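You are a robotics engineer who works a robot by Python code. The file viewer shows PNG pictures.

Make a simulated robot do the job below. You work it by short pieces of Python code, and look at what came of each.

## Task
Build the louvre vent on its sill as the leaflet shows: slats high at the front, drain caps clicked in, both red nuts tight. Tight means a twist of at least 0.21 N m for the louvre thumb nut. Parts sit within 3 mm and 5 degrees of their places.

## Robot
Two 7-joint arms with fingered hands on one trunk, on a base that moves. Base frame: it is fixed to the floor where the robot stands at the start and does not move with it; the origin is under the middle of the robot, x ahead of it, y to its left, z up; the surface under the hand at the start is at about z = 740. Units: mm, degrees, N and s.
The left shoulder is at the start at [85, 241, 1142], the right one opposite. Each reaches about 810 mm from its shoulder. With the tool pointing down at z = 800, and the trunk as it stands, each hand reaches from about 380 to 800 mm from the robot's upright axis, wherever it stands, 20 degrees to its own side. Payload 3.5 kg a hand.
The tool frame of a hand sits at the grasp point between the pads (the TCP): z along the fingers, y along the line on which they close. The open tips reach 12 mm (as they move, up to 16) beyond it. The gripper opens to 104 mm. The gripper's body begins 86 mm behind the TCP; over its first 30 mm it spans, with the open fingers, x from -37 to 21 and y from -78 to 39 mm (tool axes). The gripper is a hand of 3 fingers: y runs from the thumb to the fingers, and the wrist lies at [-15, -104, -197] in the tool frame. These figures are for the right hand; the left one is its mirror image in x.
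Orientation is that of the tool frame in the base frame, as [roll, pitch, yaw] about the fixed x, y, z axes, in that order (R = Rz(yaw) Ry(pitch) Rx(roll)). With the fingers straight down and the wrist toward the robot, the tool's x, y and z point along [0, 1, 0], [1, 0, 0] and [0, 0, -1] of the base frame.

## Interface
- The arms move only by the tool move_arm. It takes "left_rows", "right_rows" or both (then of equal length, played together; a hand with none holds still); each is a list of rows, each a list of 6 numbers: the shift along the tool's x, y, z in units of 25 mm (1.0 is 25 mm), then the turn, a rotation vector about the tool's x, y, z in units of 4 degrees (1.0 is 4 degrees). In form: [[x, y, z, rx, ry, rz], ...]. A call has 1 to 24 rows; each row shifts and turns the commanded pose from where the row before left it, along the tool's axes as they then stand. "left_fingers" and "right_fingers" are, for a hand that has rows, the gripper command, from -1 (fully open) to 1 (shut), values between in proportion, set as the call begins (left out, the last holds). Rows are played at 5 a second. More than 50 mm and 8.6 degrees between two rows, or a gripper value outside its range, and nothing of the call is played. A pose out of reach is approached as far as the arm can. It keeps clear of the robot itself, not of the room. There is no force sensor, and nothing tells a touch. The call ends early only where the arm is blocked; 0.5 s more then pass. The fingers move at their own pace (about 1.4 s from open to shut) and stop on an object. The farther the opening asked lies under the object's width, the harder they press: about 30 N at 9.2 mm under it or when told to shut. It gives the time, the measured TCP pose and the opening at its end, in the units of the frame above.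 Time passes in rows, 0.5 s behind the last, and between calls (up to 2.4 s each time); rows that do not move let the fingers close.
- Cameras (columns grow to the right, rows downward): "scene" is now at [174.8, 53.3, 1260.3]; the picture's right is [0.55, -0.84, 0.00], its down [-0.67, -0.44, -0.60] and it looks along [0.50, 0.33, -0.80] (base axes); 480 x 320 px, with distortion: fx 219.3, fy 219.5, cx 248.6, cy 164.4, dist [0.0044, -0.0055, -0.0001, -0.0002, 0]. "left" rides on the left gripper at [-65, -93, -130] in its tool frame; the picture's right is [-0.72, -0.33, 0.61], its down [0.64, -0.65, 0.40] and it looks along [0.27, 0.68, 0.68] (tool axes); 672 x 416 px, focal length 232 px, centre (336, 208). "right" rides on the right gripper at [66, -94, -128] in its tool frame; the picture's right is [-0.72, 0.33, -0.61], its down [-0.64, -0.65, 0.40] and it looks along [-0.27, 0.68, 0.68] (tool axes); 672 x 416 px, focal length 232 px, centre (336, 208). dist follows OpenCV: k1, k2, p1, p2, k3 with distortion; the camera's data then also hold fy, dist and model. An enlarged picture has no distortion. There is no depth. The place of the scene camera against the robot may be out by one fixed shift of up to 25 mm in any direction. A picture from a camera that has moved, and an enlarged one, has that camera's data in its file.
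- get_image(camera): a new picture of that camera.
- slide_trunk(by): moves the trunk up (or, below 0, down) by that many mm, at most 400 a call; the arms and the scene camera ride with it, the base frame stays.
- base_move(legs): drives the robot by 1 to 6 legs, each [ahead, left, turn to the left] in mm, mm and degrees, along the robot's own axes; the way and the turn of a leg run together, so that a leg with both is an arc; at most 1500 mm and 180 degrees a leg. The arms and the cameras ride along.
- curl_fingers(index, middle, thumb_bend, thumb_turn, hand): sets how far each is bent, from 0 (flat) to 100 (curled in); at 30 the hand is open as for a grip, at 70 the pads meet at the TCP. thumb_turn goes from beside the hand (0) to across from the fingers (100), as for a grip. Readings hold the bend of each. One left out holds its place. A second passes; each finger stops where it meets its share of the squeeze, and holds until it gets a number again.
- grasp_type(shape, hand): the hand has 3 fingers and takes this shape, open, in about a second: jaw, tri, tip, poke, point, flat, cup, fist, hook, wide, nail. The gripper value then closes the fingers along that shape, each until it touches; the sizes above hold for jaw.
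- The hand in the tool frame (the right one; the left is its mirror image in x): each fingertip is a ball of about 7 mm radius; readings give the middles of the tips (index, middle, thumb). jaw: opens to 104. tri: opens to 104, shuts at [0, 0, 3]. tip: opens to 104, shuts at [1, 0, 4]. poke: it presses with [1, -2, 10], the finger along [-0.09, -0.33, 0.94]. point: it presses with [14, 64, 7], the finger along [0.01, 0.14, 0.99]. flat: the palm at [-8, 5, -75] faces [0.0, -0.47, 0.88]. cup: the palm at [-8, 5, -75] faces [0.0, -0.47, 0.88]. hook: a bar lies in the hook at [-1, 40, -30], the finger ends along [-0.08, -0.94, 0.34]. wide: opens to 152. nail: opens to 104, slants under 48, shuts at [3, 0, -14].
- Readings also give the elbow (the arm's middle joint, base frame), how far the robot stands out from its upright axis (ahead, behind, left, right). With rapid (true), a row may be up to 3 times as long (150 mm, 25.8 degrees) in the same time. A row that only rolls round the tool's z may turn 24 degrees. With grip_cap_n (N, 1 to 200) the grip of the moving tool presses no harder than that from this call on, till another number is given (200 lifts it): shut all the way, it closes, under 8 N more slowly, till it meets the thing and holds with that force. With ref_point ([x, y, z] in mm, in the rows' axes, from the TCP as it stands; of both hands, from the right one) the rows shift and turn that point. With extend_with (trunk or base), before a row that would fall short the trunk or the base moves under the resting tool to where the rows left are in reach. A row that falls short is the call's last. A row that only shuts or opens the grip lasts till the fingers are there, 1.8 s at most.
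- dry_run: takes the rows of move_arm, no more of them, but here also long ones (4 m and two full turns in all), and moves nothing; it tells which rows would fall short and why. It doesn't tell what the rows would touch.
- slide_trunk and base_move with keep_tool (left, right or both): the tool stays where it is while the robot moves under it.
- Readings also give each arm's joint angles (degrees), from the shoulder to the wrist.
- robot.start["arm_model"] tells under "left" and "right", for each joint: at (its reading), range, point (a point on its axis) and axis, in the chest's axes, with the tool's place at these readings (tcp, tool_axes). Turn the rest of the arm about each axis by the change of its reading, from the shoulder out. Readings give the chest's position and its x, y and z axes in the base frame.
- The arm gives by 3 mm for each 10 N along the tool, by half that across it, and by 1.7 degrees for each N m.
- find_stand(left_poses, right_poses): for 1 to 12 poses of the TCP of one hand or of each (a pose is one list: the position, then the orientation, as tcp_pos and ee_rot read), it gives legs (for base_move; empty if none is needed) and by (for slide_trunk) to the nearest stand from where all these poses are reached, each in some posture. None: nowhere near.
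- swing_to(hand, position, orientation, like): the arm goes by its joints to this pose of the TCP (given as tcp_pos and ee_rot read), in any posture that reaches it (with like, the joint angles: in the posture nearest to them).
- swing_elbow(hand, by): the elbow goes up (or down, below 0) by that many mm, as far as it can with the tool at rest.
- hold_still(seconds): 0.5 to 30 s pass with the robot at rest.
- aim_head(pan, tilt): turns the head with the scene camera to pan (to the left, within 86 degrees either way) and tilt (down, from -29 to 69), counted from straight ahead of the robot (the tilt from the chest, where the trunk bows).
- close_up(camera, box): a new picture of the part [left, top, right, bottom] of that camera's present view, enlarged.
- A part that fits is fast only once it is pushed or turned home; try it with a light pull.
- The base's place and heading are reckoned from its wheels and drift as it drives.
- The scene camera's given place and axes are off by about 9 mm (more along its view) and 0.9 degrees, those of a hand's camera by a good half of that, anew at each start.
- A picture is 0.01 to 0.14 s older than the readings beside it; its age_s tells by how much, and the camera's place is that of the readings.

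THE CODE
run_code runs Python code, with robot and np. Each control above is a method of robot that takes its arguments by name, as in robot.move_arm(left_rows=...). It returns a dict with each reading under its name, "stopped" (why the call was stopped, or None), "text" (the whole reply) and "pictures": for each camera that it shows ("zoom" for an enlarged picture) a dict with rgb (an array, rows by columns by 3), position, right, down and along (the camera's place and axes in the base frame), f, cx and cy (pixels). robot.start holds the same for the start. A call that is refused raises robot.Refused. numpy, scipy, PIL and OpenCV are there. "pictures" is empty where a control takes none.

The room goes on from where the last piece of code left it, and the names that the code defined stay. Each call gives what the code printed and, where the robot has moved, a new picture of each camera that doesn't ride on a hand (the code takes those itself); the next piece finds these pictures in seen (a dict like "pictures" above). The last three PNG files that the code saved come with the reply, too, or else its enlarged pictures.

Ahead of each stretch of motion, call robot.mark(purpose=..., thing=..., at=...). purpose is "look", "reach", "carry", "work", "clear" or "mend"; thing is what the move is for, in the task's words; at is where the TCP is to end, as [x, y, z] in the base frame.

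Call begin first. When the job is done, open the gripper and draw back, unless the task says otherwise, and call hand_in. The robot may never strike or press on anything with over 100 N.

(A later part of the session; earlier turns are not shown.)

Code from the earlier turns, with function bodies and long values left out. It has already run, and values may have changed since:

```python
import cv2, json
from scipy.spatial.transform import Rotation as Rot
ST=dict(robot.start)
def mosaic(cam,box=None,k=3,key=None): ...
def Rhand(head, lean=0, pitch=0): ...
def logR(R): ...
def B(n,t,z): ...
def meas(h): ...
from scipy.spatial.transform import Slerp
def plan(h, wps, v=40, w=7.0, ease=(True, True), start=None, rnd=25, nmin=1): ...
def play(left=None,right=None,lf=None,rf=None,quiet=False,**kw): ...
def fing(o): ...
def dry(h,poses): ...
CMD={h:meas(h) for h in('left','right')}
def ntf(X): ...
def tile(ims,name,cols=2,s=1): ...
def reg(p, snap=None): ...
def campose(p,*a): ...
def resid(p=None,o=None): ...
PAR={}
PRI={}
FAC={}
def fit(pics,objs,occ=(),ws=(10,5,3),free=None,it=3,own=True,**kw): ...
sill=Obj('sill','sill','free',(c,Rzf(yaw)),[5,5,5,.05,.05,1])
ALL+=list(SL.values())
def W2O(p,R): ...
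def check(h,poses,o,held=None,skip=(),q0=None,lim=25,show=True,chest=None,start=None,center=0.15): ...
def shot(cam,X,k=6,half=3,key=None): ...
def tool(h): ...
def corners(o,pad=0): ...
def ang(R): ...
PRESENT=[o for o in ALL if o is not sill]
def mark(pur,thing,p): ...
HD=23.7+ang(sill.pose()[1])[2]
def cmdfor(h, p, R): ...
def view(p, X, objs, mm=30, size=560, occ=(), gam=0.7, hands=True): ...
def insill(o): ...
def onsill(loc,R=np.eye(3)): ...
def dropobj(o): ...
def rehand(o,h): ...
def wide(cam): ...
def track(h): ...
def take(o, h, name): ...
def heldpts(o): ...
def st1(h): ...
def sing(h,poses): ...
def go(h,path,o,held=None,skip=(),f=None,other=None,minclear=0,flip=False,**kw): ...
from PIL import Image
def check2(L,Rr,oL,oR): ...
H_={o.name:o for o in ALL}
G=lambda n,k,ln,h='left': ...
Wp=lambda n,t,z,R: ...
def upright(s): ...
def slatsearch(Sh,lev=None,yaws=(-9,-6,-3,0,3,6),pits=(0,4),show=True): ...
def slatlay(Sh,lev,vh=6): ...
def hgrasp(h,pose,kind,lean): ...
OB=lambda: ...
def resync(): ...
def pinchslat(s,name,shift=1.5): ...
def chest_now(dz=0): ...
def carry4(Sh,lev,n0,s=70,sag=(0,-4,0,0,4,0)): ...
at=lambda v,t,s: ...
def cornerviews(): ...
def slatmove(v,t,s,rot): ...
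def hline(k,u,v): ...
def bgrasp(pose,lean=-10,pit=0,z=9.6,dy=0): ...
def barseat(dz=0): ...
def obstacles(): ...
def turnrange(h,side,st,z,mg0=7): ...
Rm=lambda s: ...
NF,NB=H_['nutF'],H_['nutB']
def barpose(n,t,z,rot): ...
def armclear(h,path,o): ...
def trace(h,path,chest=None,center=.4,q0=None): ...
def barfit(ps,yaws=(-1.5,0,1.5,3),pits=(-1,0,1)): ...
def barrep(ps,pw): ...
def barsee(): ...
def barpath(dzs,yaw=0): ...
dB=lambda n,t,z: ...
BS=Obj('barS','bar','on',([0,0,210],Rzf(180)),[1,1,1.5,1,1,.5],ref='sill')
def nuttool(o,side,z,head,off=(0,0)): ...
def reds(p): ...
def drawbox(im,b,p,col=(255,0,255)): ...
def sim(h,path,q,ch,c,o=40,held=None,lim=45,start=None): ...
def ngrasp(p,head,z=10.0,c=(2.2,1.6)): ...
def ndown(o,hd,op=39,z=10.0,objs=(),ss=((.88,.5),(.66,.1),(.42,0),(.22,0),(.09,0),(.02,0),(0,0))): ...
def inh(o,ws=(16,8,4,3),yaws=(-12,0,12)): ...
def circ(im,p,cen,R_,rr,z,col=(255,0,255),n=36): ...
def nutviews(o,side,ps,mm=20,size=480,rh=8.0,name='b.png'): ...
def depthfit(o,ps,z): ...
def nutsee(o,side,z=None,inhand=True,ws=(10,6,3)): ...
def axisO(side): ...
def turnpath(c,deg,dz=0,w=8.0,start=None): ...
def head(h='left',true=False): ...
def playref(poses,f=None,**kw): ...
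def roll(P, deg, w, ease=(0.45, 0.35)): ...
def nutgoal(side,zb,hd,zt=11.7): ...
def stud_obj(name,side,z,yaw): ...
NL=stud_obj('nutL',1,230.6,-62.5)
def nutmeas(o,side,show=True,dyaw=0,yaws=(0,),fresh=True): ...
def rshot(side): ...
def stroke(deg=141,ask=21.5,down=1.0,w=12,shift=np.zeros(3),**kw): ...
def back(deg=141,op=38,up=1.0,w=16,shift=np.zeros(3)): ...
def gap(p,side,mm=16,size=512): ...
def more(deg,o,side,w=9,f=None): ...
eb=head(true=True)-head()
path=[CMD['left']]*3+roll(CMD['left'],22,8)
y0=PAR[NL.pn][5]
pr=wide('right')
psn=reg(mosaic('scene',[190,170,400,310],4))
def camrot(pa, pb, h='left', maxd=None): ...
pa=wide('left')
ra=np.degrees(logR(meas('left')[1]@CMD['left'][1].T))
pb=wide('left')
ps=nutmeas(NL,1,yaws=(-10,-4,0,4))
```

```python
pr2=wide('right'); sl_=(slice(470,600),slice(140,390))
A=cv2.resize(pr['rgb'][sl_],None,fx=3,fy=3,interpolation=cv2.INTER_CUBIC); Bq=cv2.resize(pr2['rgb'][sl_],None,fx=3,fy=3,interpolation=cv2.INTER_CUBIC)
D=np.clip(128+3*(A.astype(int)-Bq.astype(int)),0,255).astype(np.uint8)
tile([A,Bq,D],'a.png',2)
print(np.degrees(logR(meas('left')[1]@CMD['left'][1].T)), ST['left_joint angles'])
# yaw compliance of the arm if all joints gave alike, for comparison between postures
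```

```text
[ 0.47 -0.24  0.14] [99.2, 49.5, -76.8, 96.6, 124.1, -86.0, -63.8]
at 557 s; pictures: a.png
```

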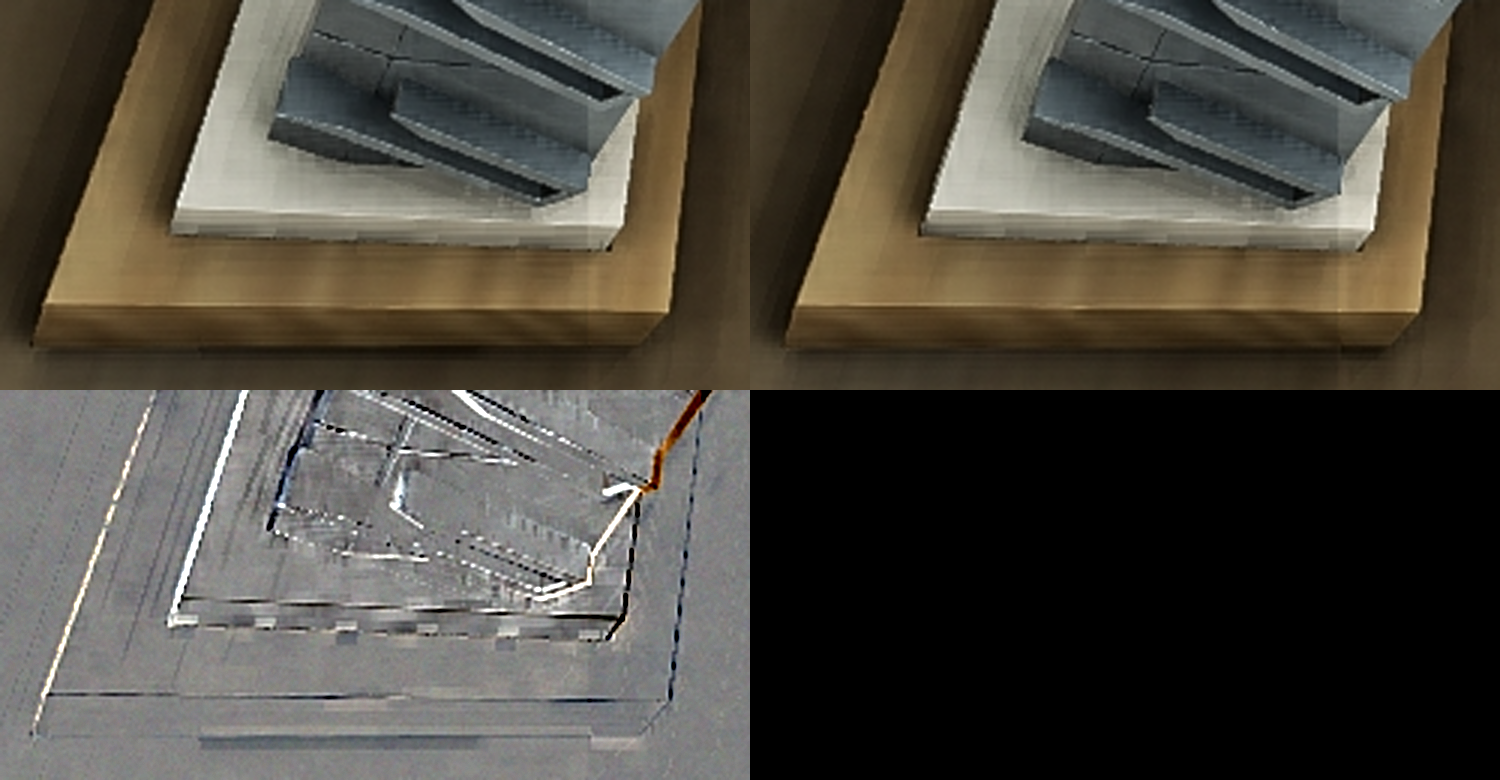

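```python
REF=np.array([2.6,0,0]); g=cmdfor('left',*nutgoal(1,226.7,-113.2,zt=11.8)); p0,R0=CMD['left']; print(((g[0]-p0)@R0).round(1))
path=[g]+roll(g,-116.5,15); print(dry('left',path)[:30])
r=playref(path); st1('left')
ps=nutmeas(NL,1,yaws=(-4,0,4),show=False); HV=[]; print('red edge',gap(ps[1],1)); pr0=wide('right'); pf=wide('left')
tile(HV,'a.png',1)
```

```text
[-4.6 -0.4 -0.7]
every row is in reach
left fin
left read-cmd [ 1.7 -1.1  1. ] [ 0.35 -0.17  0.35] open 41.4 elb [ 186.  751. 1189.] q [112, 52, -88, 135, 66, -90, 85]
true-cmd [-0.03 -0.24  1.37  0.51 -0.27  0.26]
nut [ -0.13   0.34 226.19] [ 0.    0.   65.15] rot -1312.4 in tool [ 1.2 -0.1 15.6] head true 3.42 cmd 3.08 [34, 33, 32]
red edge 19.17281007711656
at 559 s; pictures: scene, a.png
```

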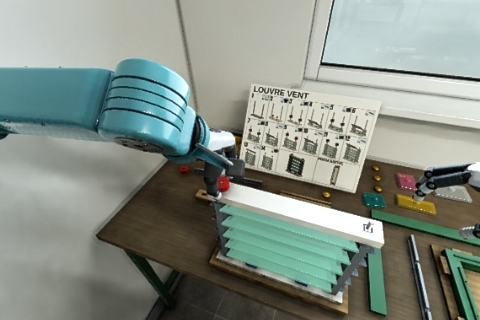

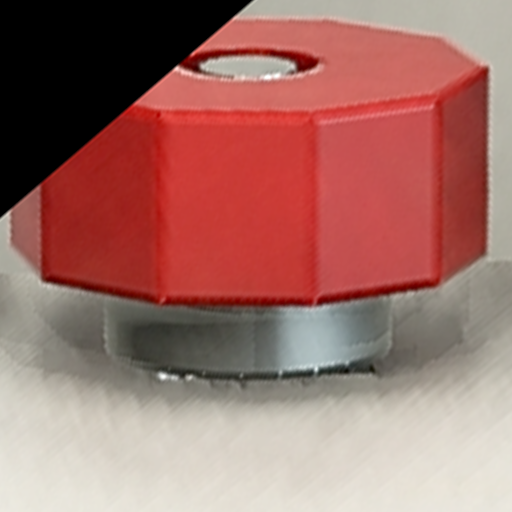

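```python
def farrot(pa,pb,maskf):
    ga,gb=[cv2.cvtColor(p['rgb'],cv2.COLOR_RGB2GRAY) for p in(pa,pb)]; o,R=campose(pa); H,W=ga.shape; m=np.zeros((H,W),np.uint8); maskf(m)
    P=cv2.goodFeaturesToTrack(ga,500,.005,8,mask=m); Q,s,e=cv2.calcOpticalFlowPyrLK(ga,gb,P,None,winSize=(21,21),maxLevel=3); P=P[s[:,0]==1,0]; Q=Q[s[:,0]==1,0]
    b=lambda U:(lambda X:X/np.linalg.norm(X,axis=1,keepdims=True))(np.c_[(U[:,0]+.5-pa['cx'])/pa['f'],(U[:,1]+.5-pa['cy'])/pa['f'],np.ones(len(U))])
    A,Bq=b(P)@R.T,b(Q)@R.T
    # depth: table plane, back wall or side wall, whichever comes first
    nv=B(1,0,0)-B(0,0,0); tv=B(0,1,0)-B(0,0,0); on=ntf(o)
    d=np.min([np.where(A[:,2]<-1e-3,(745-o[2])/np.minimum(A[:,2],-1e-3),4000),np.where(A@nv>1e-3,(880-on[0])/np.maximum(A@nv,1e-3),4000),np.where(A@tv>1e-3,(873-on[1])/np.maximum(A@tv,1e-3),4000)],0); X=A*d[:,None]
    from scipy.optimize import least_squares
    def f(v):
        Y=(X-v[3:])@Rot.from_rotvec(np.radians(v[:3])).as_matrix(); Y/=np.linalg.norm(Y,axis=1,keepdims=True); return np.r_[np.degrees(Y-Bq).ravel(),v[3:]*.004]
    r=least_squares(f,np.zeros(6),loss='cauchy',f_scale=.02); e=np.linalg.norm(r.fun[:-3].reshape(-1,3),axis=1)
    dT=r.x[3:]+np.cross(np.radians(r.x[:3]),tool('left')[0]-o)
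    return 'turn',r.x[:3].round(3),'tcp shift n,t,z',np.round([dT@nv,dT@tv,dT[2]],2),int((e<.06).sum()),len(e)
def mk(m): m[:285]=255; m[:,790:]=255
y0=PAR[NL.pn][5]
stroke(deg=26,ask=18.3,down=1.5,w=8,shift=CMD['left'][1]@np.array([-1.2,0,0]))
ps=nutmeas(NL,1,yaws=(-10,-4,0,4)); print('nut',round(y0-PAR[NL.pn][5],1)); pa=wide('left'); pr1=wide('right'); ra=np.degrees(logR(meas('left')[1]@CMD['left'][1].T))
Image.fromarray(np.hstack([pr0['rgb'][:420,250:620],pr1['rgb'][:420,250:620]])).save('a.png')
```

```text
left read-cmd [ 0.5 -2.2  2.8] [ 0.42 -0.46  0.55] open 20.8 elb [ 158.  782. 1172.] q [109, 61, -85, 133, 72, -72, 54]
[[-5.0, 17.8, 3.5], [11.0, 15.4, 2.5], [-6.2, -18.2, 3.6]]
true-cmd [ 0.61 -0.43  2.05  0.49 -0.57  0.63]
nut [  0.03   0.14 225.77] [ 0.   -0.   63.86] rot -1313.6 in tool [ 2.4 -0.5 15.2] head true -22.21 cmd -22.92 [24, 24, 24, 23]
nut 1.3
at 561 s; pictures: scene, b.png, a.png
```

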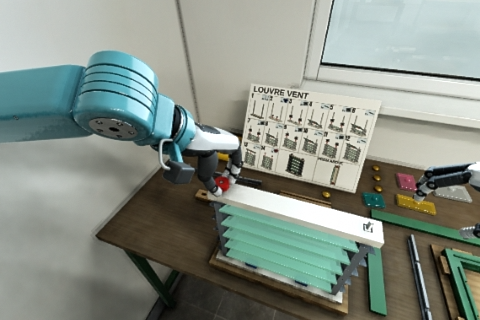

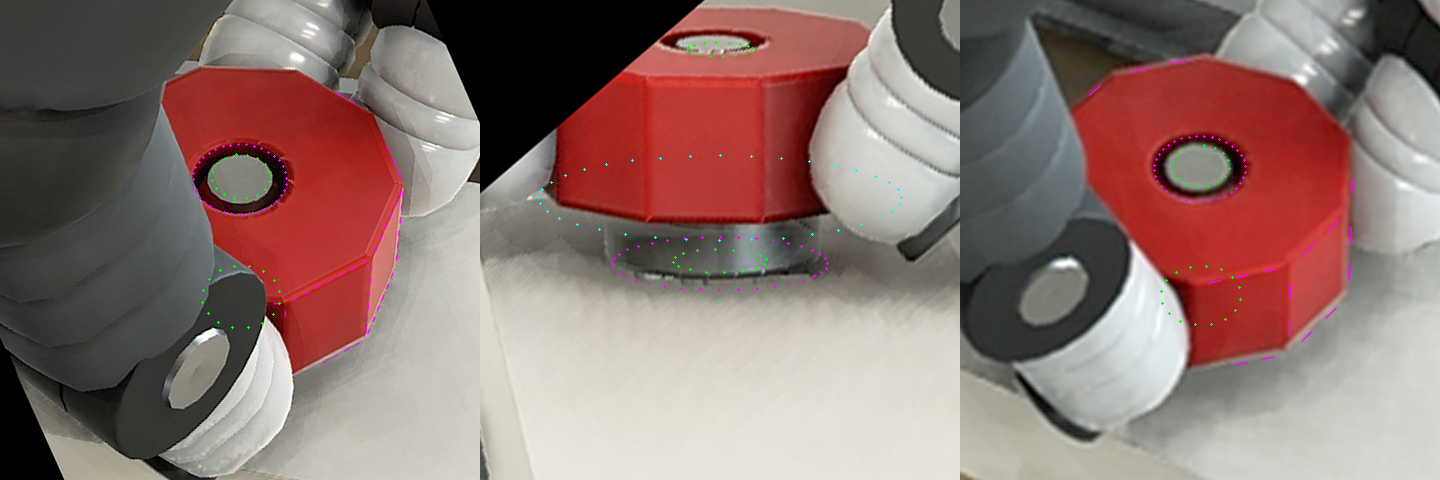

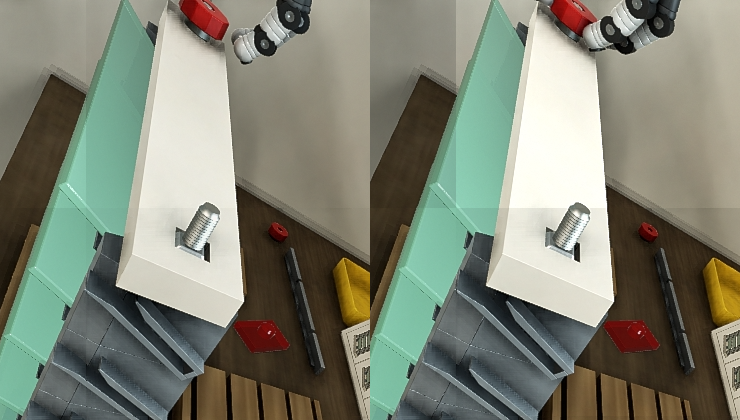

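```python
mark('clear','red thumb nut',CMD['left'][0]+[0,0,40])
playref([CMD['left']]*2,f=fing(42)); st1('left'); print(ST['left_fingertips'])
pb=wide('left'); print(farrot(pa,pb,mk),(np.degrees(logR(meas('left')[1]@CMD['left'][1].T))-ra).round(2))
ps=nutmeas(NL,1,yaws=(-4,0,4))
```

```text
left read-cmd [ 1.2 -1.   1.1] [ 0.42 -0.46  0.25] open 41.6 elb [ 155.  782. 1172.] q [109, 61, -85, 133, 72, -72, 54]
[[-6.6, 27.6, 4.3], [12.0, 28.1, 4.6], [0.3, -28.7, 2.8]]
('turn', array([-0.05,  0.05, -0.36]), 'tcp shift n,t,z', array([ 0.02,  0.25, -0.79]), 304, 500) [-0.  -0.  -0.3]
true-cmd [ 0.51 -0.15  1.41  0.44 -0.57  0.25]
nut [  0.04   0.08 226.03] [-0.   -0.   63.55] rot -1314.0 in tool [ 2.1 -0.3 14.3] head true -22.59 cmd -22.92 [55, 53, 53]
at 563 s; pictures: scene, b.png
```

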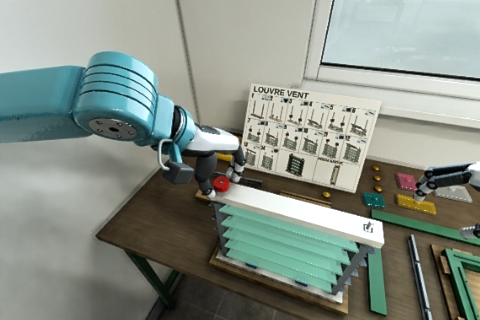

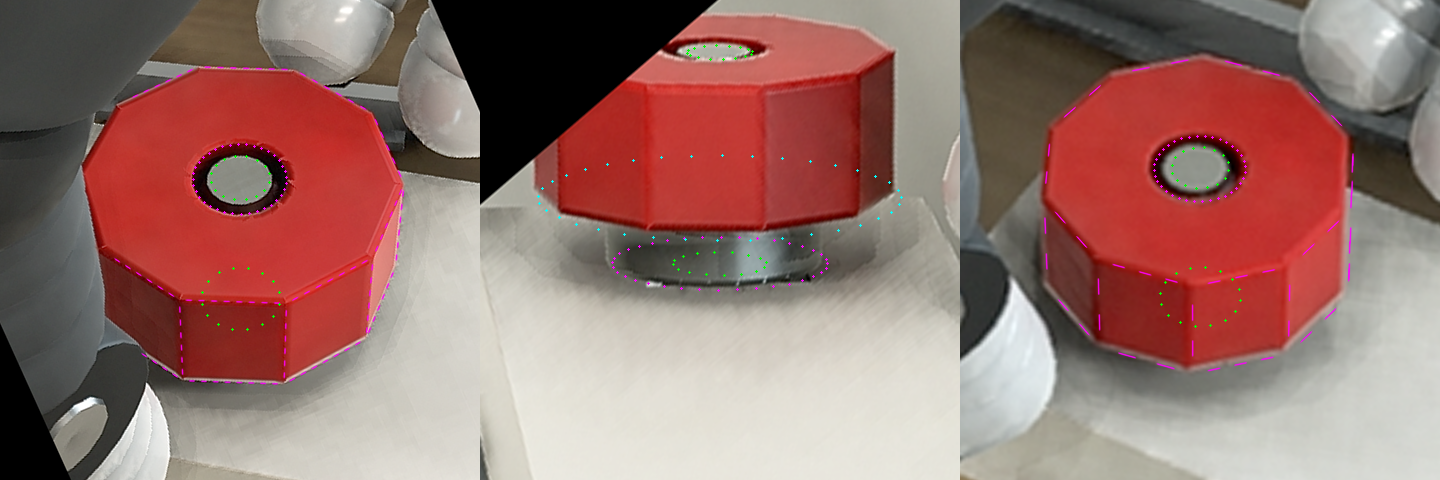

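```python
ALL.append(NL); PRESENT.append(NL); dropobj(NL); PAR[NL.pn][:3]=[0,128,226.2]; PRI[NL.pn]=(PAR[NL.pn].copy(),np.array([.2,.2,.3,.3,.3,2]))
p0,R0=CMD['left']; print(ntf(p0),ang(NB.pose()[1]))
for hd in (15,30,42):
    gN=ngrasp(NB.pose()[0],hd,10.8,(2.4,.3)); g=cmdfor('left',*gN); hov=(g[0]+[0,0,34],g[1])
    path=plan('left',[(p0+dB(0,0,30),R0),(p0+dB(70,25,32),Rhand(HD-15,0)),(Wp(520,620,930,None)[0],Rhand(HD+hd*.5,0)),(hov[0]+dB(-8,-25,45),Rhand(HD+hd-3,0)),hov],v=42,w=6,rnd=25)
    for c in (0,.15,.4): print(hd,c,end=' '); q,b=check('left',path+[g],42,lim=70,center=c,skip=('table','nutB','nutL','postL','barS','L5','L5_rib','S5','S4','rail','cblock'))
    print(sing('left',path))
trace('left',path[::2],center=.15)
```

```text
[ 350.1  471.9 1008.4] [0.   0.   0.51]
15 0 left 15 rows; ikerr 0.3; margin 12 (j4 row 0); q [78, 36, -89, 31, 83, -33, 14] elb [227, 690, 1050]; wall 36(forearm,0), tray 66(finger,14), L4 69(finger,0)
15 0.15 left 15 rows; ikerr 0.0; margin 12 (j4 row 0); q [72, 35, -64, 30, 64, -39, 11] elb [222, 686, 1033]; wall 36(forearm,0), tray 66(finger,14), L4 69(finger,0)
15 0.4 left 15 rows; ikerr 0.0; margin 12 (j4 row 0); q [69, 34, -52, 30, 56, -41, 9] elb [220, 682, 1025]; wall 37(forearm,0), tray 66(finger,14), L4 69(finger,0)
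[423, 435, 453, 458, 458, 461, 468, 477, 483, 491, 501, 514, 525, 530]
30 0 left 16 rows; ikerr 0.1; margin 12 (j4 row 0); q [80, 35, -92, 34, 66, -38, 45] elb [231, 686, 1053]; wall 36(forearm,0), tray 67(finger,15), L4 68(finger,0)
30 0.15 left 16 rows; ikerr 0.0; margin 12 (j4 row 0); q [72, 34, -67, 34, 49, -44, 40] elb [224, 682, 1032]; wall 36(forearm,0), tray 67(finger,15), L4 68(finger,0)
30 0.4 left 16 rows; ikerr 0.0; margin 12 (j4 row 0); q [69, 33, -56, 34, 42, -46, 36] elb [222, 678, 1023]; wall 37(forearm,0), tray 67(finger,15), L4 68(finger,0)
[423, 434, 452, 459, 459, 462, 468, 476, 486, 493, 502, 514, 527, 536, 542]
42 0 left 17 rows; ikerr 0.2; margin 12 (j4 row 0); q [80, 32, -93, 31, 60, -44, 60] elb [240, 668, 1052]; wall 36(forearm,0), L4 69(finger,0)
42 0.15 left 17 rows; ikerr 0.0; margin 12 (j4 row 0); q [74, 31, -68, 31, 42, -49, 55] elb [234, 665, 1034]; wall 36(forearm,0), L4 69(finger,0)
42 0.4 left 17 rows; ikerr 0.0; margin 12 (j4 row 0); q [71, 30, -57, 31, 34, -51, 52] elb [232, 662, 1026]; wall 37(forearm,0), L4 69(finger,0)
[423, 434, 452, 459, 460, 463, 467, 474, 483, 492, 501, 513, 527, 541, 550, 555]
[ 352.  472. 1026.] 0.0 [108, 61, -81, 132, 76, -75, 51] elb [ 157.  784. 1174.] wr [ 264.  530. 1224.] sh [ -16.  537. 1146.]
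[ 406.  493. 1039.] 0.0 [107, 57, -80, 120, 74, -77, 49] elb [ 172.  773. 1173.] wr [ 311.  538. 1236.] sh [ -16.  537. 1146.]
[ 446.  529. 1012.] 0.0 [103, 57, -80, 114, 67, -77, 52] elb [ 174.  773. 1158.] wr [ 344.  556. 1210.] sh [ -16.  537. 1146.]
[476. 568. 978.] 0.0 [97, 57, -81, 107, 60, -76, 57] elb [ 175.  772. 1141.] wr [ 371.  575. 1176.] sh [ -16.  537. 1146.]
[507. 608. 944.] 0.0 [93, 55, -81, 98, 54, -75, 62] elb [ 182.  765. 1125.] wr [ 403.  594. 1142.] sh [ -16.  537. 1146.]
[538. 654. 902.] 0.0 [88, 52, -80, 86, 49, -72, 65] elb [ 190.  755. 1105.] wr [ 437.  623. 1099.] sh [ -16.  537. 1146.]
[567. 706. 853.] 0.0 [83, 47, -78, 68, 46, -66, 65] elb [ 205.  734. 1082.] wr [ 472.  659. 1050.] sh [ -16.  537. 1146.]
[585. 746. 800.] 0.0 [78, 39, -76, 47, 45, -57, 61] elb [ 223.  701. 1058.] wr [496. 692. 998.] sh [ -16.  537. 1146.]
at 563 s; pictures: none, as the robot has not moved
```

```python
hd=36; gN=ngrasp(NB.pose()[0],hd,10.8,(2.4,.3)); g=cmdfor('left',*gN); hov=(g[0]+[0,0,34],g[1])
path=[(p0+[0,0,5],R0),(p0+[0,0,17],R0)]+plan('left',[(p0+dB(5,0,32),R0),(p0+dB(70,25,32),Rhand(HD-13,0)),(Wp(520,620,930,None)[0],Rhand(HD+hd*.5,0)),(hov[0]+dB(-8,-25,45),Rhand(HD+hd-3,0)),hov],v=42,w=6,rnd=25,start=(p0+[0,0,17],R0),ease=(False,True))
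q,b=check('left',[hov,g],42,lim=30,center=.15)
mark('reach','red thumb nut',g[0])
r=go('left',path,42,skip=('postL',),minclear=1)
pw=wide('left'); pz=shot('left',corners(NB),5,14); fit([pw,pz],[NB,H_['cblock']],ALL,ws=(8,4,3),free=[pw['d']],seg=30); track('left')
print(ntf(tool('left')[0]),resid(p=pz,o='nutB'),ntf(NB.pose()[0]),ang(NB.pose()[1]),ST['left_fingertips']); tile([view(pz,NB.pose()[0]+[0,0,12],[NB],45,500)],'b.png',1)
```

```text
left 2 rows; ikerr 0.0; margin 31 (j4 row 1); q [78, 34, -87, 33, 58, -42, 52] elb [233, 678, 1048]; table 2(finger,1), nutB 2(thumb,1), rail 27(thumb,1)
left 15 rows; ikerr 0.0; margin 11 (j4 row 0); q [72, 36, -59, 42, 39, -54, 48] elb [219, 693, 1036]; barS 4(finger,0), nutL 6(finger,0), nutB 20(finger,14), L5 20(finger,0), S5 24(thumb,0)
left read-cmd [ 0.1 -0.4  6.4] [ 0.17 -0.05 -0.05] open 41.8 elb [ 226.  704. 1074.] q [84, 39, -92, 43, 59, -47, 56]
true-cmd [-1.01  0.11  5.    0.13 -0.01 -0.05]
[585.9 749.4 791.7] ['left_241/nutB n23 med0.09 in96%'] [586.  750.6 739.7] [0.   0.   0.51] [[-6.6, 27.6, 4.3], [12.0, 28.1, 4.6], [0.3, -28.7, 2.8]]
at 566 s; pictures: scene, b.png
```

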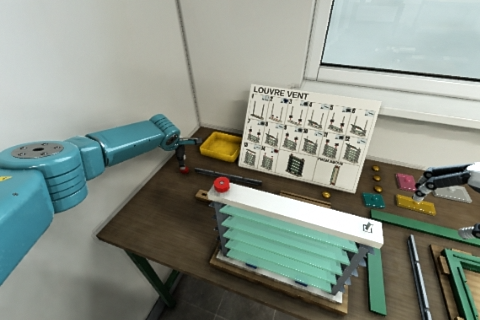

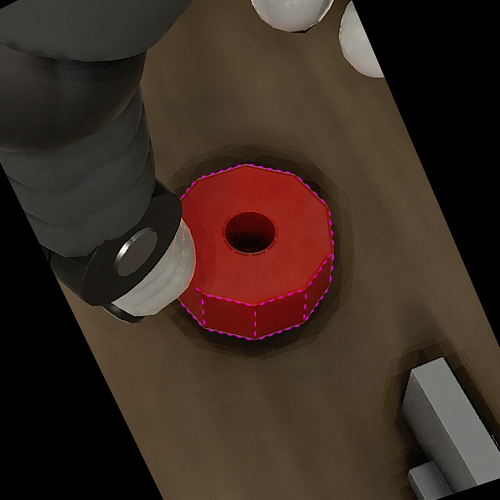

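```python
def ngrasp(p,head,z=10.0,c=(2.5,.2)):
    R=Rhand(HD+head,0); return np.array(p)+[0,0,z]-R@np.array([c[0],c[1],3.7]),R
ndown(NB,36,op=42,z=10.7,objs=[H_['cblock']],ss=((.82,.4),(.52,0),(.24,0),(.07,0),(0,0)))
```

```text
[  1.66  -0.22 -37.69]
left 5 rows; ikerr 0.0; margin 28 (j4 row 4); q [72, 31, -62, 30, 41, -46, 46] elb [231, 664, 1029]; nutB 1(thumb,2), rail 25(thumb,3)
left read-cmd [ 0.2 -0.1  2.8] [ 0.16 -0.15  0.15] open 41.8 elb [ 236.  673. 1051.] q [79, 33, -90, 32, 59, -41, 54]
true-cmd [-0.35  0.76  4.66  0.18 -0.21  0.14]
[[ -9.4  28.3   9.8]
 [  9.2  28.8   9.5]
 [ -2.5 -28.   11.3]] ['left_242/nutB n34 med0.09 in91%']
at 568 s; pictures: scene, a.png
```

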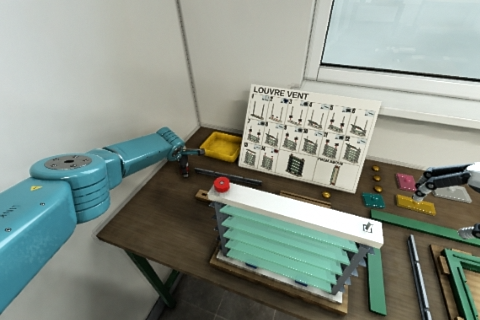

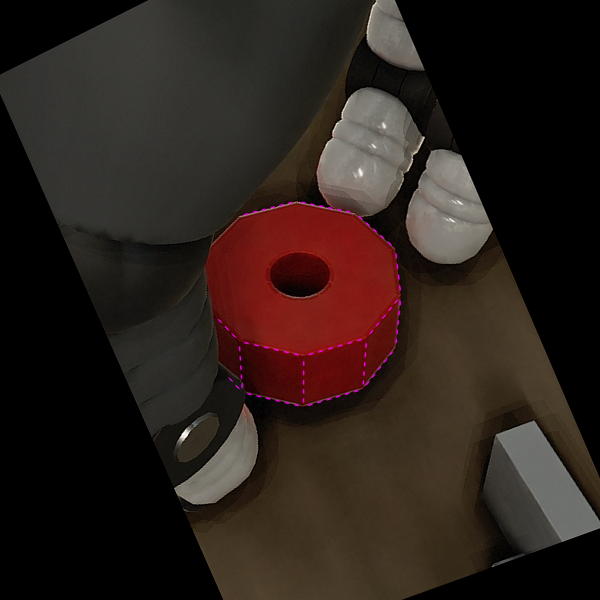

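```python
play(left=[CMD['left']]*3,lf=fing(21.5),grip_cap_n=200,quiet=True); st1('left'); print(ST['left_fingertips'])
pw=wide('left'); fit([pw],[H_['cblock']],[NB]+ALL,ws=(6,3),free=[pw['d']],seg=30); track('left')
N2=take(NB,'left','nut2'); IMS=[]; inh(N2)
mark('carry','red thumb nut',W2O(*nuttool(N2,-1,231,10))[0])
p0,R0=CMD['left']; play(left=[(p0+[0,0,z],R0) for z in (5,14,20)],quiet=True); inh(N2); tile(IMS,'a.png',2)
```

```text
left read-cmd [0.4 0.  3.2] [ 0.25 -0.2   0.15] open 22.4 elb [ 236.  673. 1051.] q [79, 33, -90, 32, 59, -41, 54]
[[-6.3, 17.3, 4.2], [11.0, 18.2, 4.2], [-0.1, -20.0, 2.3]]
true-cmd [ 0.22  0.41  3.44  0.25 -0.23  0.16]
in hand [ 4.41  1.97 15.49 -1.05 -0.65 -2.8 ] [587.7 753.  737. ] [-1.03 -0.68 -2.28] ['left_243/nut2 n36 med0.19 in86%'] 22.4 [[-6.3, 17.3, 4.2], [11.0, 18.2, 4.2], [-0.1, -20.0, 2.3]]
in hand [ 4.17  1.99 14.85 -1.52 -1.32 -4.9 ] [587.4 753.2 758.2] [-1.42 -1.38 -4.36] ['left_244/nut2 n35 med0.15 in80%'] 23.6 [[-5.6, 16.2, 3.7], [11.0, 18.2, 4.2], [-0.1, -20.0, 2.3]]
at 570 s; pictures: scene, a.png
```

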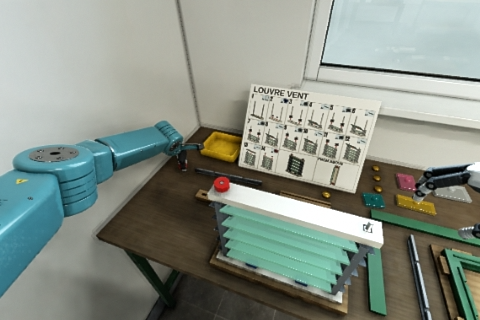

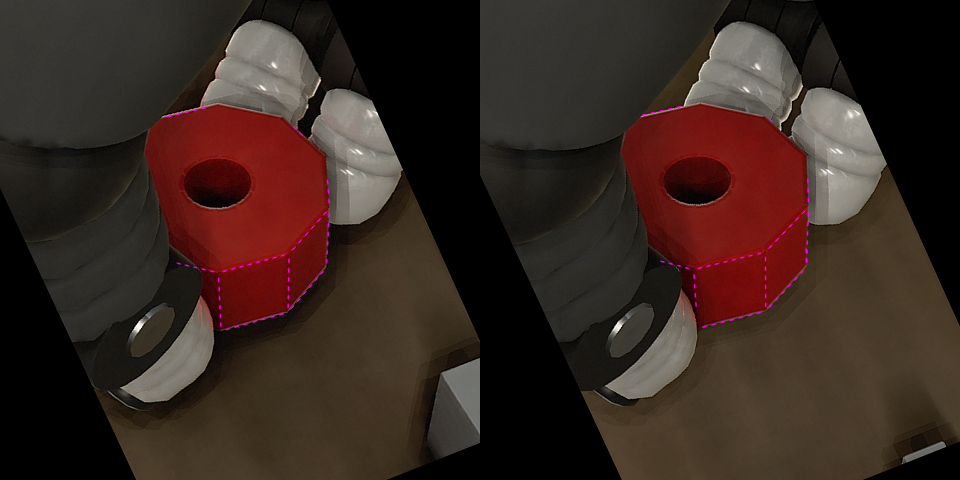

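```python
pl=shot('left',corners(N2),6,12); depthfit(N2,[pl],13.2); print(PAR[N2.pn])
p0,R0=CMD['left']
for hd in (15,30):
    g=W2O(*nuttool(N2,-1,255,hd)); g=(g[0]-[0,0,1.5],g[1])
    path=plan('left',[(p0+dB(-15,-30,70),R0),(Wp(480,540,1010,None)[0],Rhand(HD+20,0)),(Wp(420,320,1048,None)[0],Rhand(HD+hd,0)),(g[0]+dB(18,20,10),g[1]),g],v=40,w=6,rnd=35)
    for c in (0,.15): q,b=check('left',path,23,held=heldpts(N2),lim=45,center=c)
    turn=[W2O(*nutgoal(-1,230,a)) for a in range(hd,-151,-15)]
    q2=trace('left',turn,center=.1,q0=q); check2(turn,[CMD['right']],38,63)
```

```text
[ 3.42  0.29 13.2  -2.98 -0.49 -3.78]
left 20 rows; ikerr 0.2; margin 7 (j6 row 19); q [115, -6, -87, 95, 70, -108, 110] elb [270, 471, 1224]; postR 9(held,19), rail 22(held,0), table 24(held,0), barS 28(held,19), R5 43(held,19)
left 20 rows; ikerr 0.0; margin 10 (j6 row 17); q [119, -6, -91, 95, 74, -104, 111] elb [265, 471, 1242]; postR 9(held,19), rail 22(held,0), table 24(held,0), barS 28(held,19), R5 43(held,19)
[ 348.  215. 1015.] 0.0 [117, -4, -92, 98, 72, -100, 114] elb [ 270.  482. 1232.] wr [ 243.  204. 1212.] sh [ -16.  535. 1148.]
[ 348.  215. 1015.] 0.0 [116, 1, -92, 104, 69, -92, 102] elb [ 274.  509. 1231.] wr [ 243.  231. 1212.] sh [ -16.  535. 1148.]
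[ 347.  215. 1015.] 0.0 [115, 6, -91, 107, 67, -84, 89] elb [ 277.  536. 1223.] wr [ 250.  258. 1212.] sh [ -16.  535. 1148.]
[ 346.  215. 1015.] 0.0 [112, 11, -89, 109, 67, -76, 73] elb [ 279.  561. 1211.] wr [ 264.  282. 1212.] sh [ -16.  535. 1148.]
[ 346.  216. 1015.] 0.0 [109, 15, -87, 109, 71, -69, 54] elb [ 279.  580. 1197.] wr [ 284.  301. 1212.] sh [ -16.  535. 1148.]
[ 345.  216. 1015.] 0.0 [106, 17, -84, 106, 78, -64, 33] elb [ 280.  592. 1182.] wr [ 307.  315. 1212.] sh [ -16.  535. 1148.]
[ 345.  217. 1015.] 0.0 [103, 17, -81, 101, 88, -62, 10] elb [ 281.  593. 1167.] wr [ 334.  322. 1212.] sh [ -16.  535. 1148.]
[ 345.  218. 1015.] 0.0 [100, 15, -77, 94, 98, -66, -12] elb [ 283.  584. 1152.] wr [ 361.  322. 1212.] sh [ -16.  535. 1148.]
[ 345.  218. 1015.] 0.0 [97, 12, -74, 86, 105, -73, -32] elb [ 285.  565. 1141.] wr [ 388.  315. 1212.] sh [ -16.  535. 1148.]
[ 345.  219. 1015.] 0.0 [96, 7, -72, 76, 111, -83, -50] elb [ 287.  540. 1137.] wr [ 412.  301. 1212.] sh [ -16.  535. 1148.]
[ 346.  219. 1015.] 0.0 [97, 1, -71, 66, 114, -93, -66] elb [ 286.  509. 1140.] wr [ 431.  281. 1212.] sh [ -16.  535. 1148.]
[ 346.  220. 1015.] 0.0 [98, -6, -71, 55, 115, -103, -82] elb [ 281.  475. 1148.] wr [ 445.  258. 1212.] sh [ -16.  535. 1148.]
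between arms [61, 58, 52, 49, 51, 50, 52, 58, 66, 69, 69, 69]
left 20 rows; ikerr 0.1; margin 2 (j6 row 17); q [116, -11, -89, 86, 75, -113, 120] elb [262, 445, 1229]; postR 9(held,19), rail 22(held,0), table 24(held,0), barS 28(held,19), R5 43(held,19)
left 20 rows; ikerr 0.0; margin 5 (j6 row 16); q [121, -11, -93, 86, 80, -108, 121] elb [255, 445, 1248]; postR 9(held,19), rail 22(held,0), table 24(held,0), barS 28(held,19), R5 43(held,19)
[ 349.  215. 1015.] 0.0 [119, -9, -95, 90, 79, -105, 125] elb [ 261.  456. 1240.] wr [ 250.  177. 1212.] sh [ -16.  535. 1148.]
[ 348.  215. 1015.] 0.0 [119, -4, -95, 98, 75, -98, 115] elb [ 266.  481. 1243.] wr [ 243.  204. 1212.] sh [ -16.  535. 1148.]
[ 348.  215. 1015.] 0.0 [118, 1, -94, 104, 71, -90, 103] elb [ 271.  508. 1240.] wr [ 243.  231. 1212.] sh [ -16.  535. 1148.]
[ 347.  215. 1015.] 0.0 [116, 6, -92, 107, 68, -83, 89] elb [ 275.  536. 1231.] wr [ 250.  258. 1212.] sh [ -16.  535. 1148.]
[ 346.  215. 1015.] 0.0 [114, 11, -91, 109, 68, -75, 73] elb [ 278.  561. 1217.] wr [ 264.  282. 1212.] sh [ -16.  535. 1148.]
[ 346.  216. 1015.] 0.0 [110, 15, -88, 109, 71, -68, 55] elb [ 278.  581. 1202.] wr [ 284.  301. 1212.] sh [ -16.  535. 1148.]
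[ 345.  216. 1015.] 0.0 [107, 17, -85, 106, 79, -63, 33] elb [ 279.  592. 1186.] wr [ 307.  315. 1212.] sh [ -16.  535. 1148.]
[ 345.  217. 1015.] 0.0 [104, 17, -82, 101, 89, -62, 10] elb [ 280.  593. 1170.] wr [ 334.  322. 1212.] sh [ -16.  535. 1148.]
[ 345.  218. 1015.] 0.0 [100, 15, -78, 94, 98, -66, -12] elb [ 283.  584. 1154.] wr [ 361.  322. 1212.] sh [ -16.  535. 1148.]
[ 345.  218. 1015.] 0.0 [98, 12, -74, 86, 106, -73, -32] elb [ 285.  566. 1143.] wr [ 388.  315. 1212.] sh [ -16.  535. 1148.]
[ 345.  219. 1015.] 0.0 [97, 7, -72, 76, 111, -82, -50] elb [ 287.  540. 1138.] wr [ 412.  301. 1212.] sh [ -16.  535. 1148.]
[ 346.  219. 1015.] 0.0 [97, 1, -71, 66, 114, -93, -66] elb [ 286.  510. 1141.] wr [ 431.  281. 1212.] sh [ -16.  535. 1148.]
[ 346.  220. 1015.] 0.0 [98, -6, -71, 55, 115, -103, -82] elb [ 281.  475. 1148.] wr [ 445.  258. 1212.] sh [ -16.  535. 1148.]
between arms [45, 61, 58, 52, 49, 51, 50, 52, 58, 66, 69, 69, 69]
at 570 s; pictures: 5365_zoom.png, 5366_zoom.png
```

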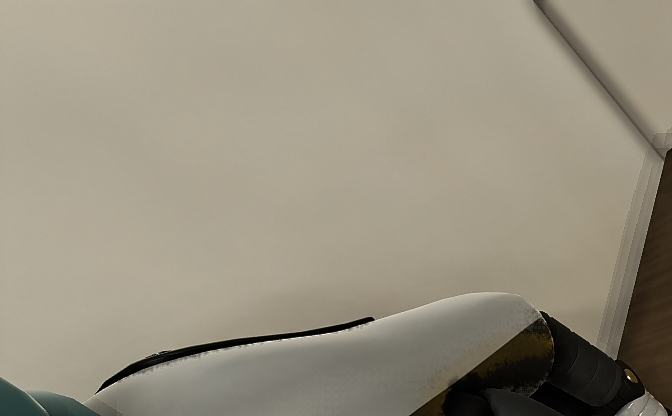

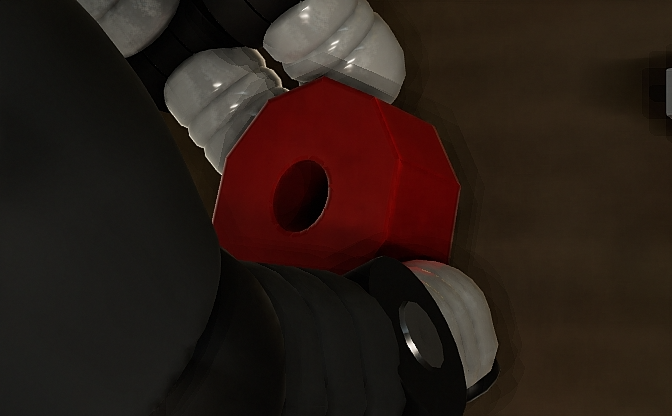

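```python
PAR[N2.pn][3:5]=[-1,-.5]; HDN=15
g=W2O(*nuttool(N2,-1,255,HDN)); g=(g[0]-[0,0,1.0],g[1])
path=plan('left',[(p0+dB(-15,-30,70),R0),(Wp(480,540,1010,None)[0],Rhand(HD+18,0)),(Wp(420,320,1046,None)[0],Rhand(HD+12,0)),(g[0]+dB(18,20,9),g[1]),g],v=38,w=6,rnd=35)
r=go('left',path,23,held=heldpts(N2),minclear=5); print(ST['left_fingertips'])
def nutsee(o,side,z=None,inhand=True,ws=(10,6,3)):
    if inhand: rehand(o,'left')
    c=onsill([0,128*side,240])[0]; X=np.vstack([corners(o),c+[0,0,-20]])
    ps=[shot('left',X,6,10),shot('right',X,6,12)]; pw=[wide('left'),wide('right')]
    fit(ps+pw,[sill,BS]+[x for x in ALL if x.geo in('holder',)],ALL+[o],ws=(8,4,3),free=[p['d'] for p in ps],seg=30); track('left')
    fit(ps,[o],ALL,ws=ws,seg=14)
    if z is not None: depthfit(o,ps,z)
    p,a=insill(o); print('in hand',PAR[o.pn].round(2),'at stud',(p-[0,128*side,0]).round(2),a,resid(o=o.name))
    nutviews(o,side,ps,rh=9,size=640); return ps
ps=nutsee(N2,-1)
```

```text
left 21 rows; ikerr 0.0; margin 16 (j6 row 18); q [122, -5, -94, 96, 78, -99, 113] elb [260, 477, 1258]; postR 10(held,20), rail 22(held,0), table 24(held,0)
left read-cmd [ 1.6 -1.6  1.5] [ 0.28 -0.14 -0.  ] open 22.7 elb [ 263.  477. 1246.] q [120, -5, -92, 95, 75, -101, 112]
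[[-5.8, 17.7, 4.0], [11.1, 17.4, 3.8], [-0.1, -20.0, 2.3]]
true-cmd [ 1.59 -0.63  0.7   0.38 -0.23  0.16]
in hand [ 3.41  0.06 13.86 -2.68 -0.86 -5.98] at stud [  1.08  -1.19 254.05] [ -1.22  -0.64 -25.81] ['left_245/nut2 n42 med0.67 in57%', 'right_245/nut2 n70 med0.38 in76%']
at 575 s; pictures: scene, b.png
```

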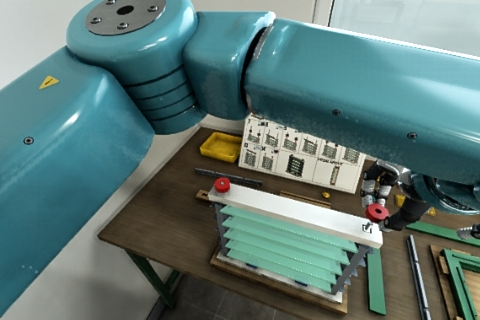

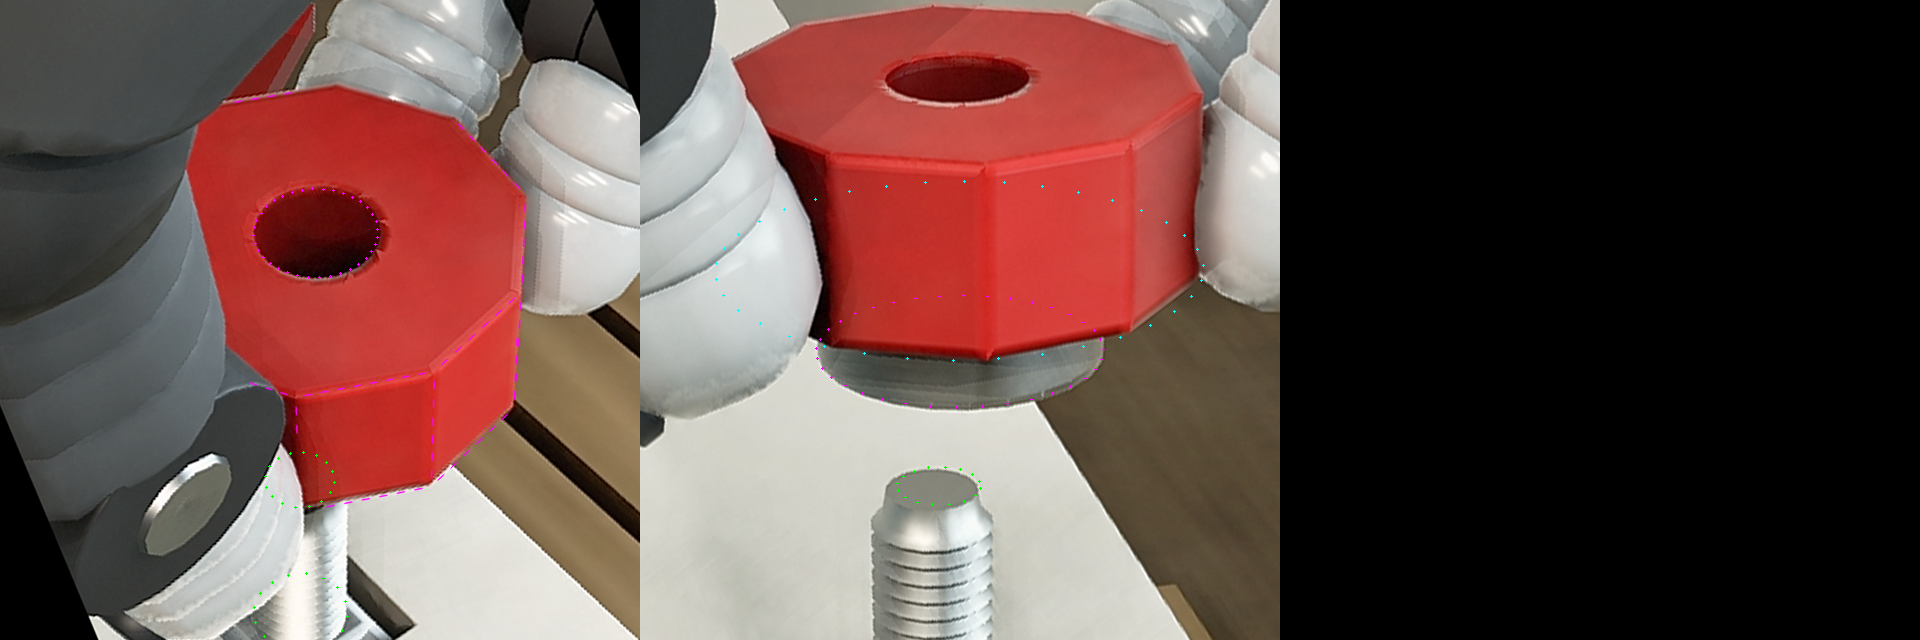

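```python
def nutviews(o,side,ps,mm=22,size=560,rh=9.0,name='b.png'):
    ims=[]; c,Rn=o.pose(); cs,Rs=onsill([0,128*side,0])
    for k,p_ in enumerate(ps[:2]):
        im=view(p_,c+[0,0,(9,5)[k]],[o],mm,size)
        if k==1: circ(im,p_,c,Rn,rh,0)
        circ(im,p_,c,Rn,4.3,17.8); circ(im,p_,cs,Rs,2.7,244,(0,255,0),16); circ(im,p_,cs,Rs,3.9,226,(0,255,0),16); ims.append(im)
    tile(ims,name,2)
g=cmdfor('left',*nuttool(N2,-1,246,HDN,off=(-.2,0))); p0,R0=CMD['left']; sl=Slerp([0,1],Rot.from_matrix([R0,g[1]])); print((g[0]-p0).round(2),np.degrees(logR(g[1]@R0.T)).round(2))
r=go('left',[(p0+(g[0]-p0)*s,sl(s).as_matrix()) for s in(.4,.85,1)],23); ps=nutsee(N2,-1)
```

```text
[-1.51  0.27 -8.14] [ 1.31  0.57 -0.16]
left 3 rows; ikerr 0.0; margin 16 (j6 row 0); q [121, -6, -95, 95, 77, -99, 112] elb [258, 473, 1256]; postR 9(finger,2), barS 22(finger,2)
left read-cmd [ 1.3 -0.8  1.3] [ 0.26 -0.09  0.24] open 22.4 elb [ 262.  472. 1246.] q [119, -6, -93, 94, 75, -102, 112]
true-cmd [ 1.16 -0.18  0.81  0.41 -0.2   0.26]
in hand [ 3.63  0.54 13.7  -2.62 -0.94 -5.99] at stud [ -0.02   0.91 246.3 ] [  0.15  -0.04 -25.89] ['left_246/nut2 n44 med0.95 in55%', 'right_246/nut2 n60 med0.71 in55%']
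at 576 s; pictures: scene, b.png
```

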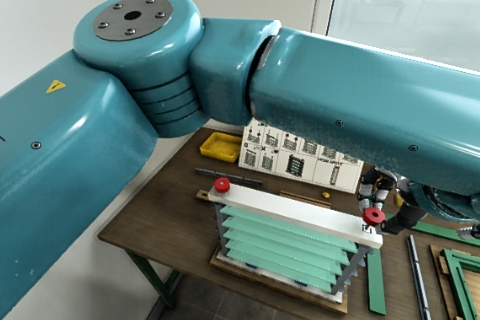

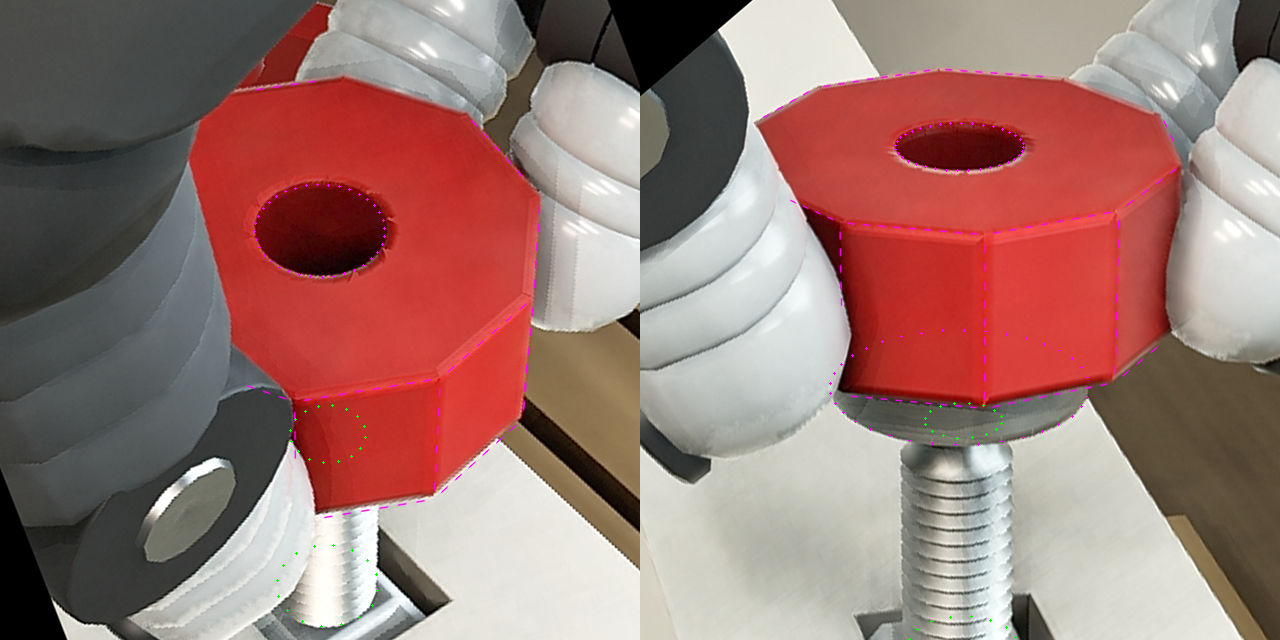

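```python
g=cmdfor('left',*nuttool(N2,-1,230.2,HDN,off=(-.25,0.15))); p0,R0=CMD['left']; print((g[0]-p0).round(2)); D=(g[0]-p0)[2]
r=go('left',[(np.r_[g[0][:2],p0[2]+D*s],R0) for s in(.04,.16,.33,.56,.78,.94,1)],23,skip=('postR',)); ps=nutsee(N2,-1)
```

```text
[  0.09  -0.79 -16.09]
left 7 rows; ikerr 0.0; margin 15 (j6 row 0); q [120, -6, -96, 96, 75, -98, 114] elb [261, 471, 1246]; barS 6(finger,6), R5 22(finger,6)
left read-cmd [1.2 0.  2. ] [ 0.32 -0.17  0.34] open 22.3 elb [ 265.  469. 1237.] q [117, -6, -94, 95, 73, -101, 113]
true-cmd [ 1.51 -0.41  1.73  0.42 -0.25  0.28]
in hand [ 3.71  0.04 13.71 -3.18 -1.07 -7.81] at stud [ -0.5   -0.24 231.11] [ -0.39  -0.22 -27.69] ['left_247/nut2 n47 med1.11 in45%', 'right_247/nut2 n59 med0.56 in64%']
at 578 s; pictures: scene, b.png
```

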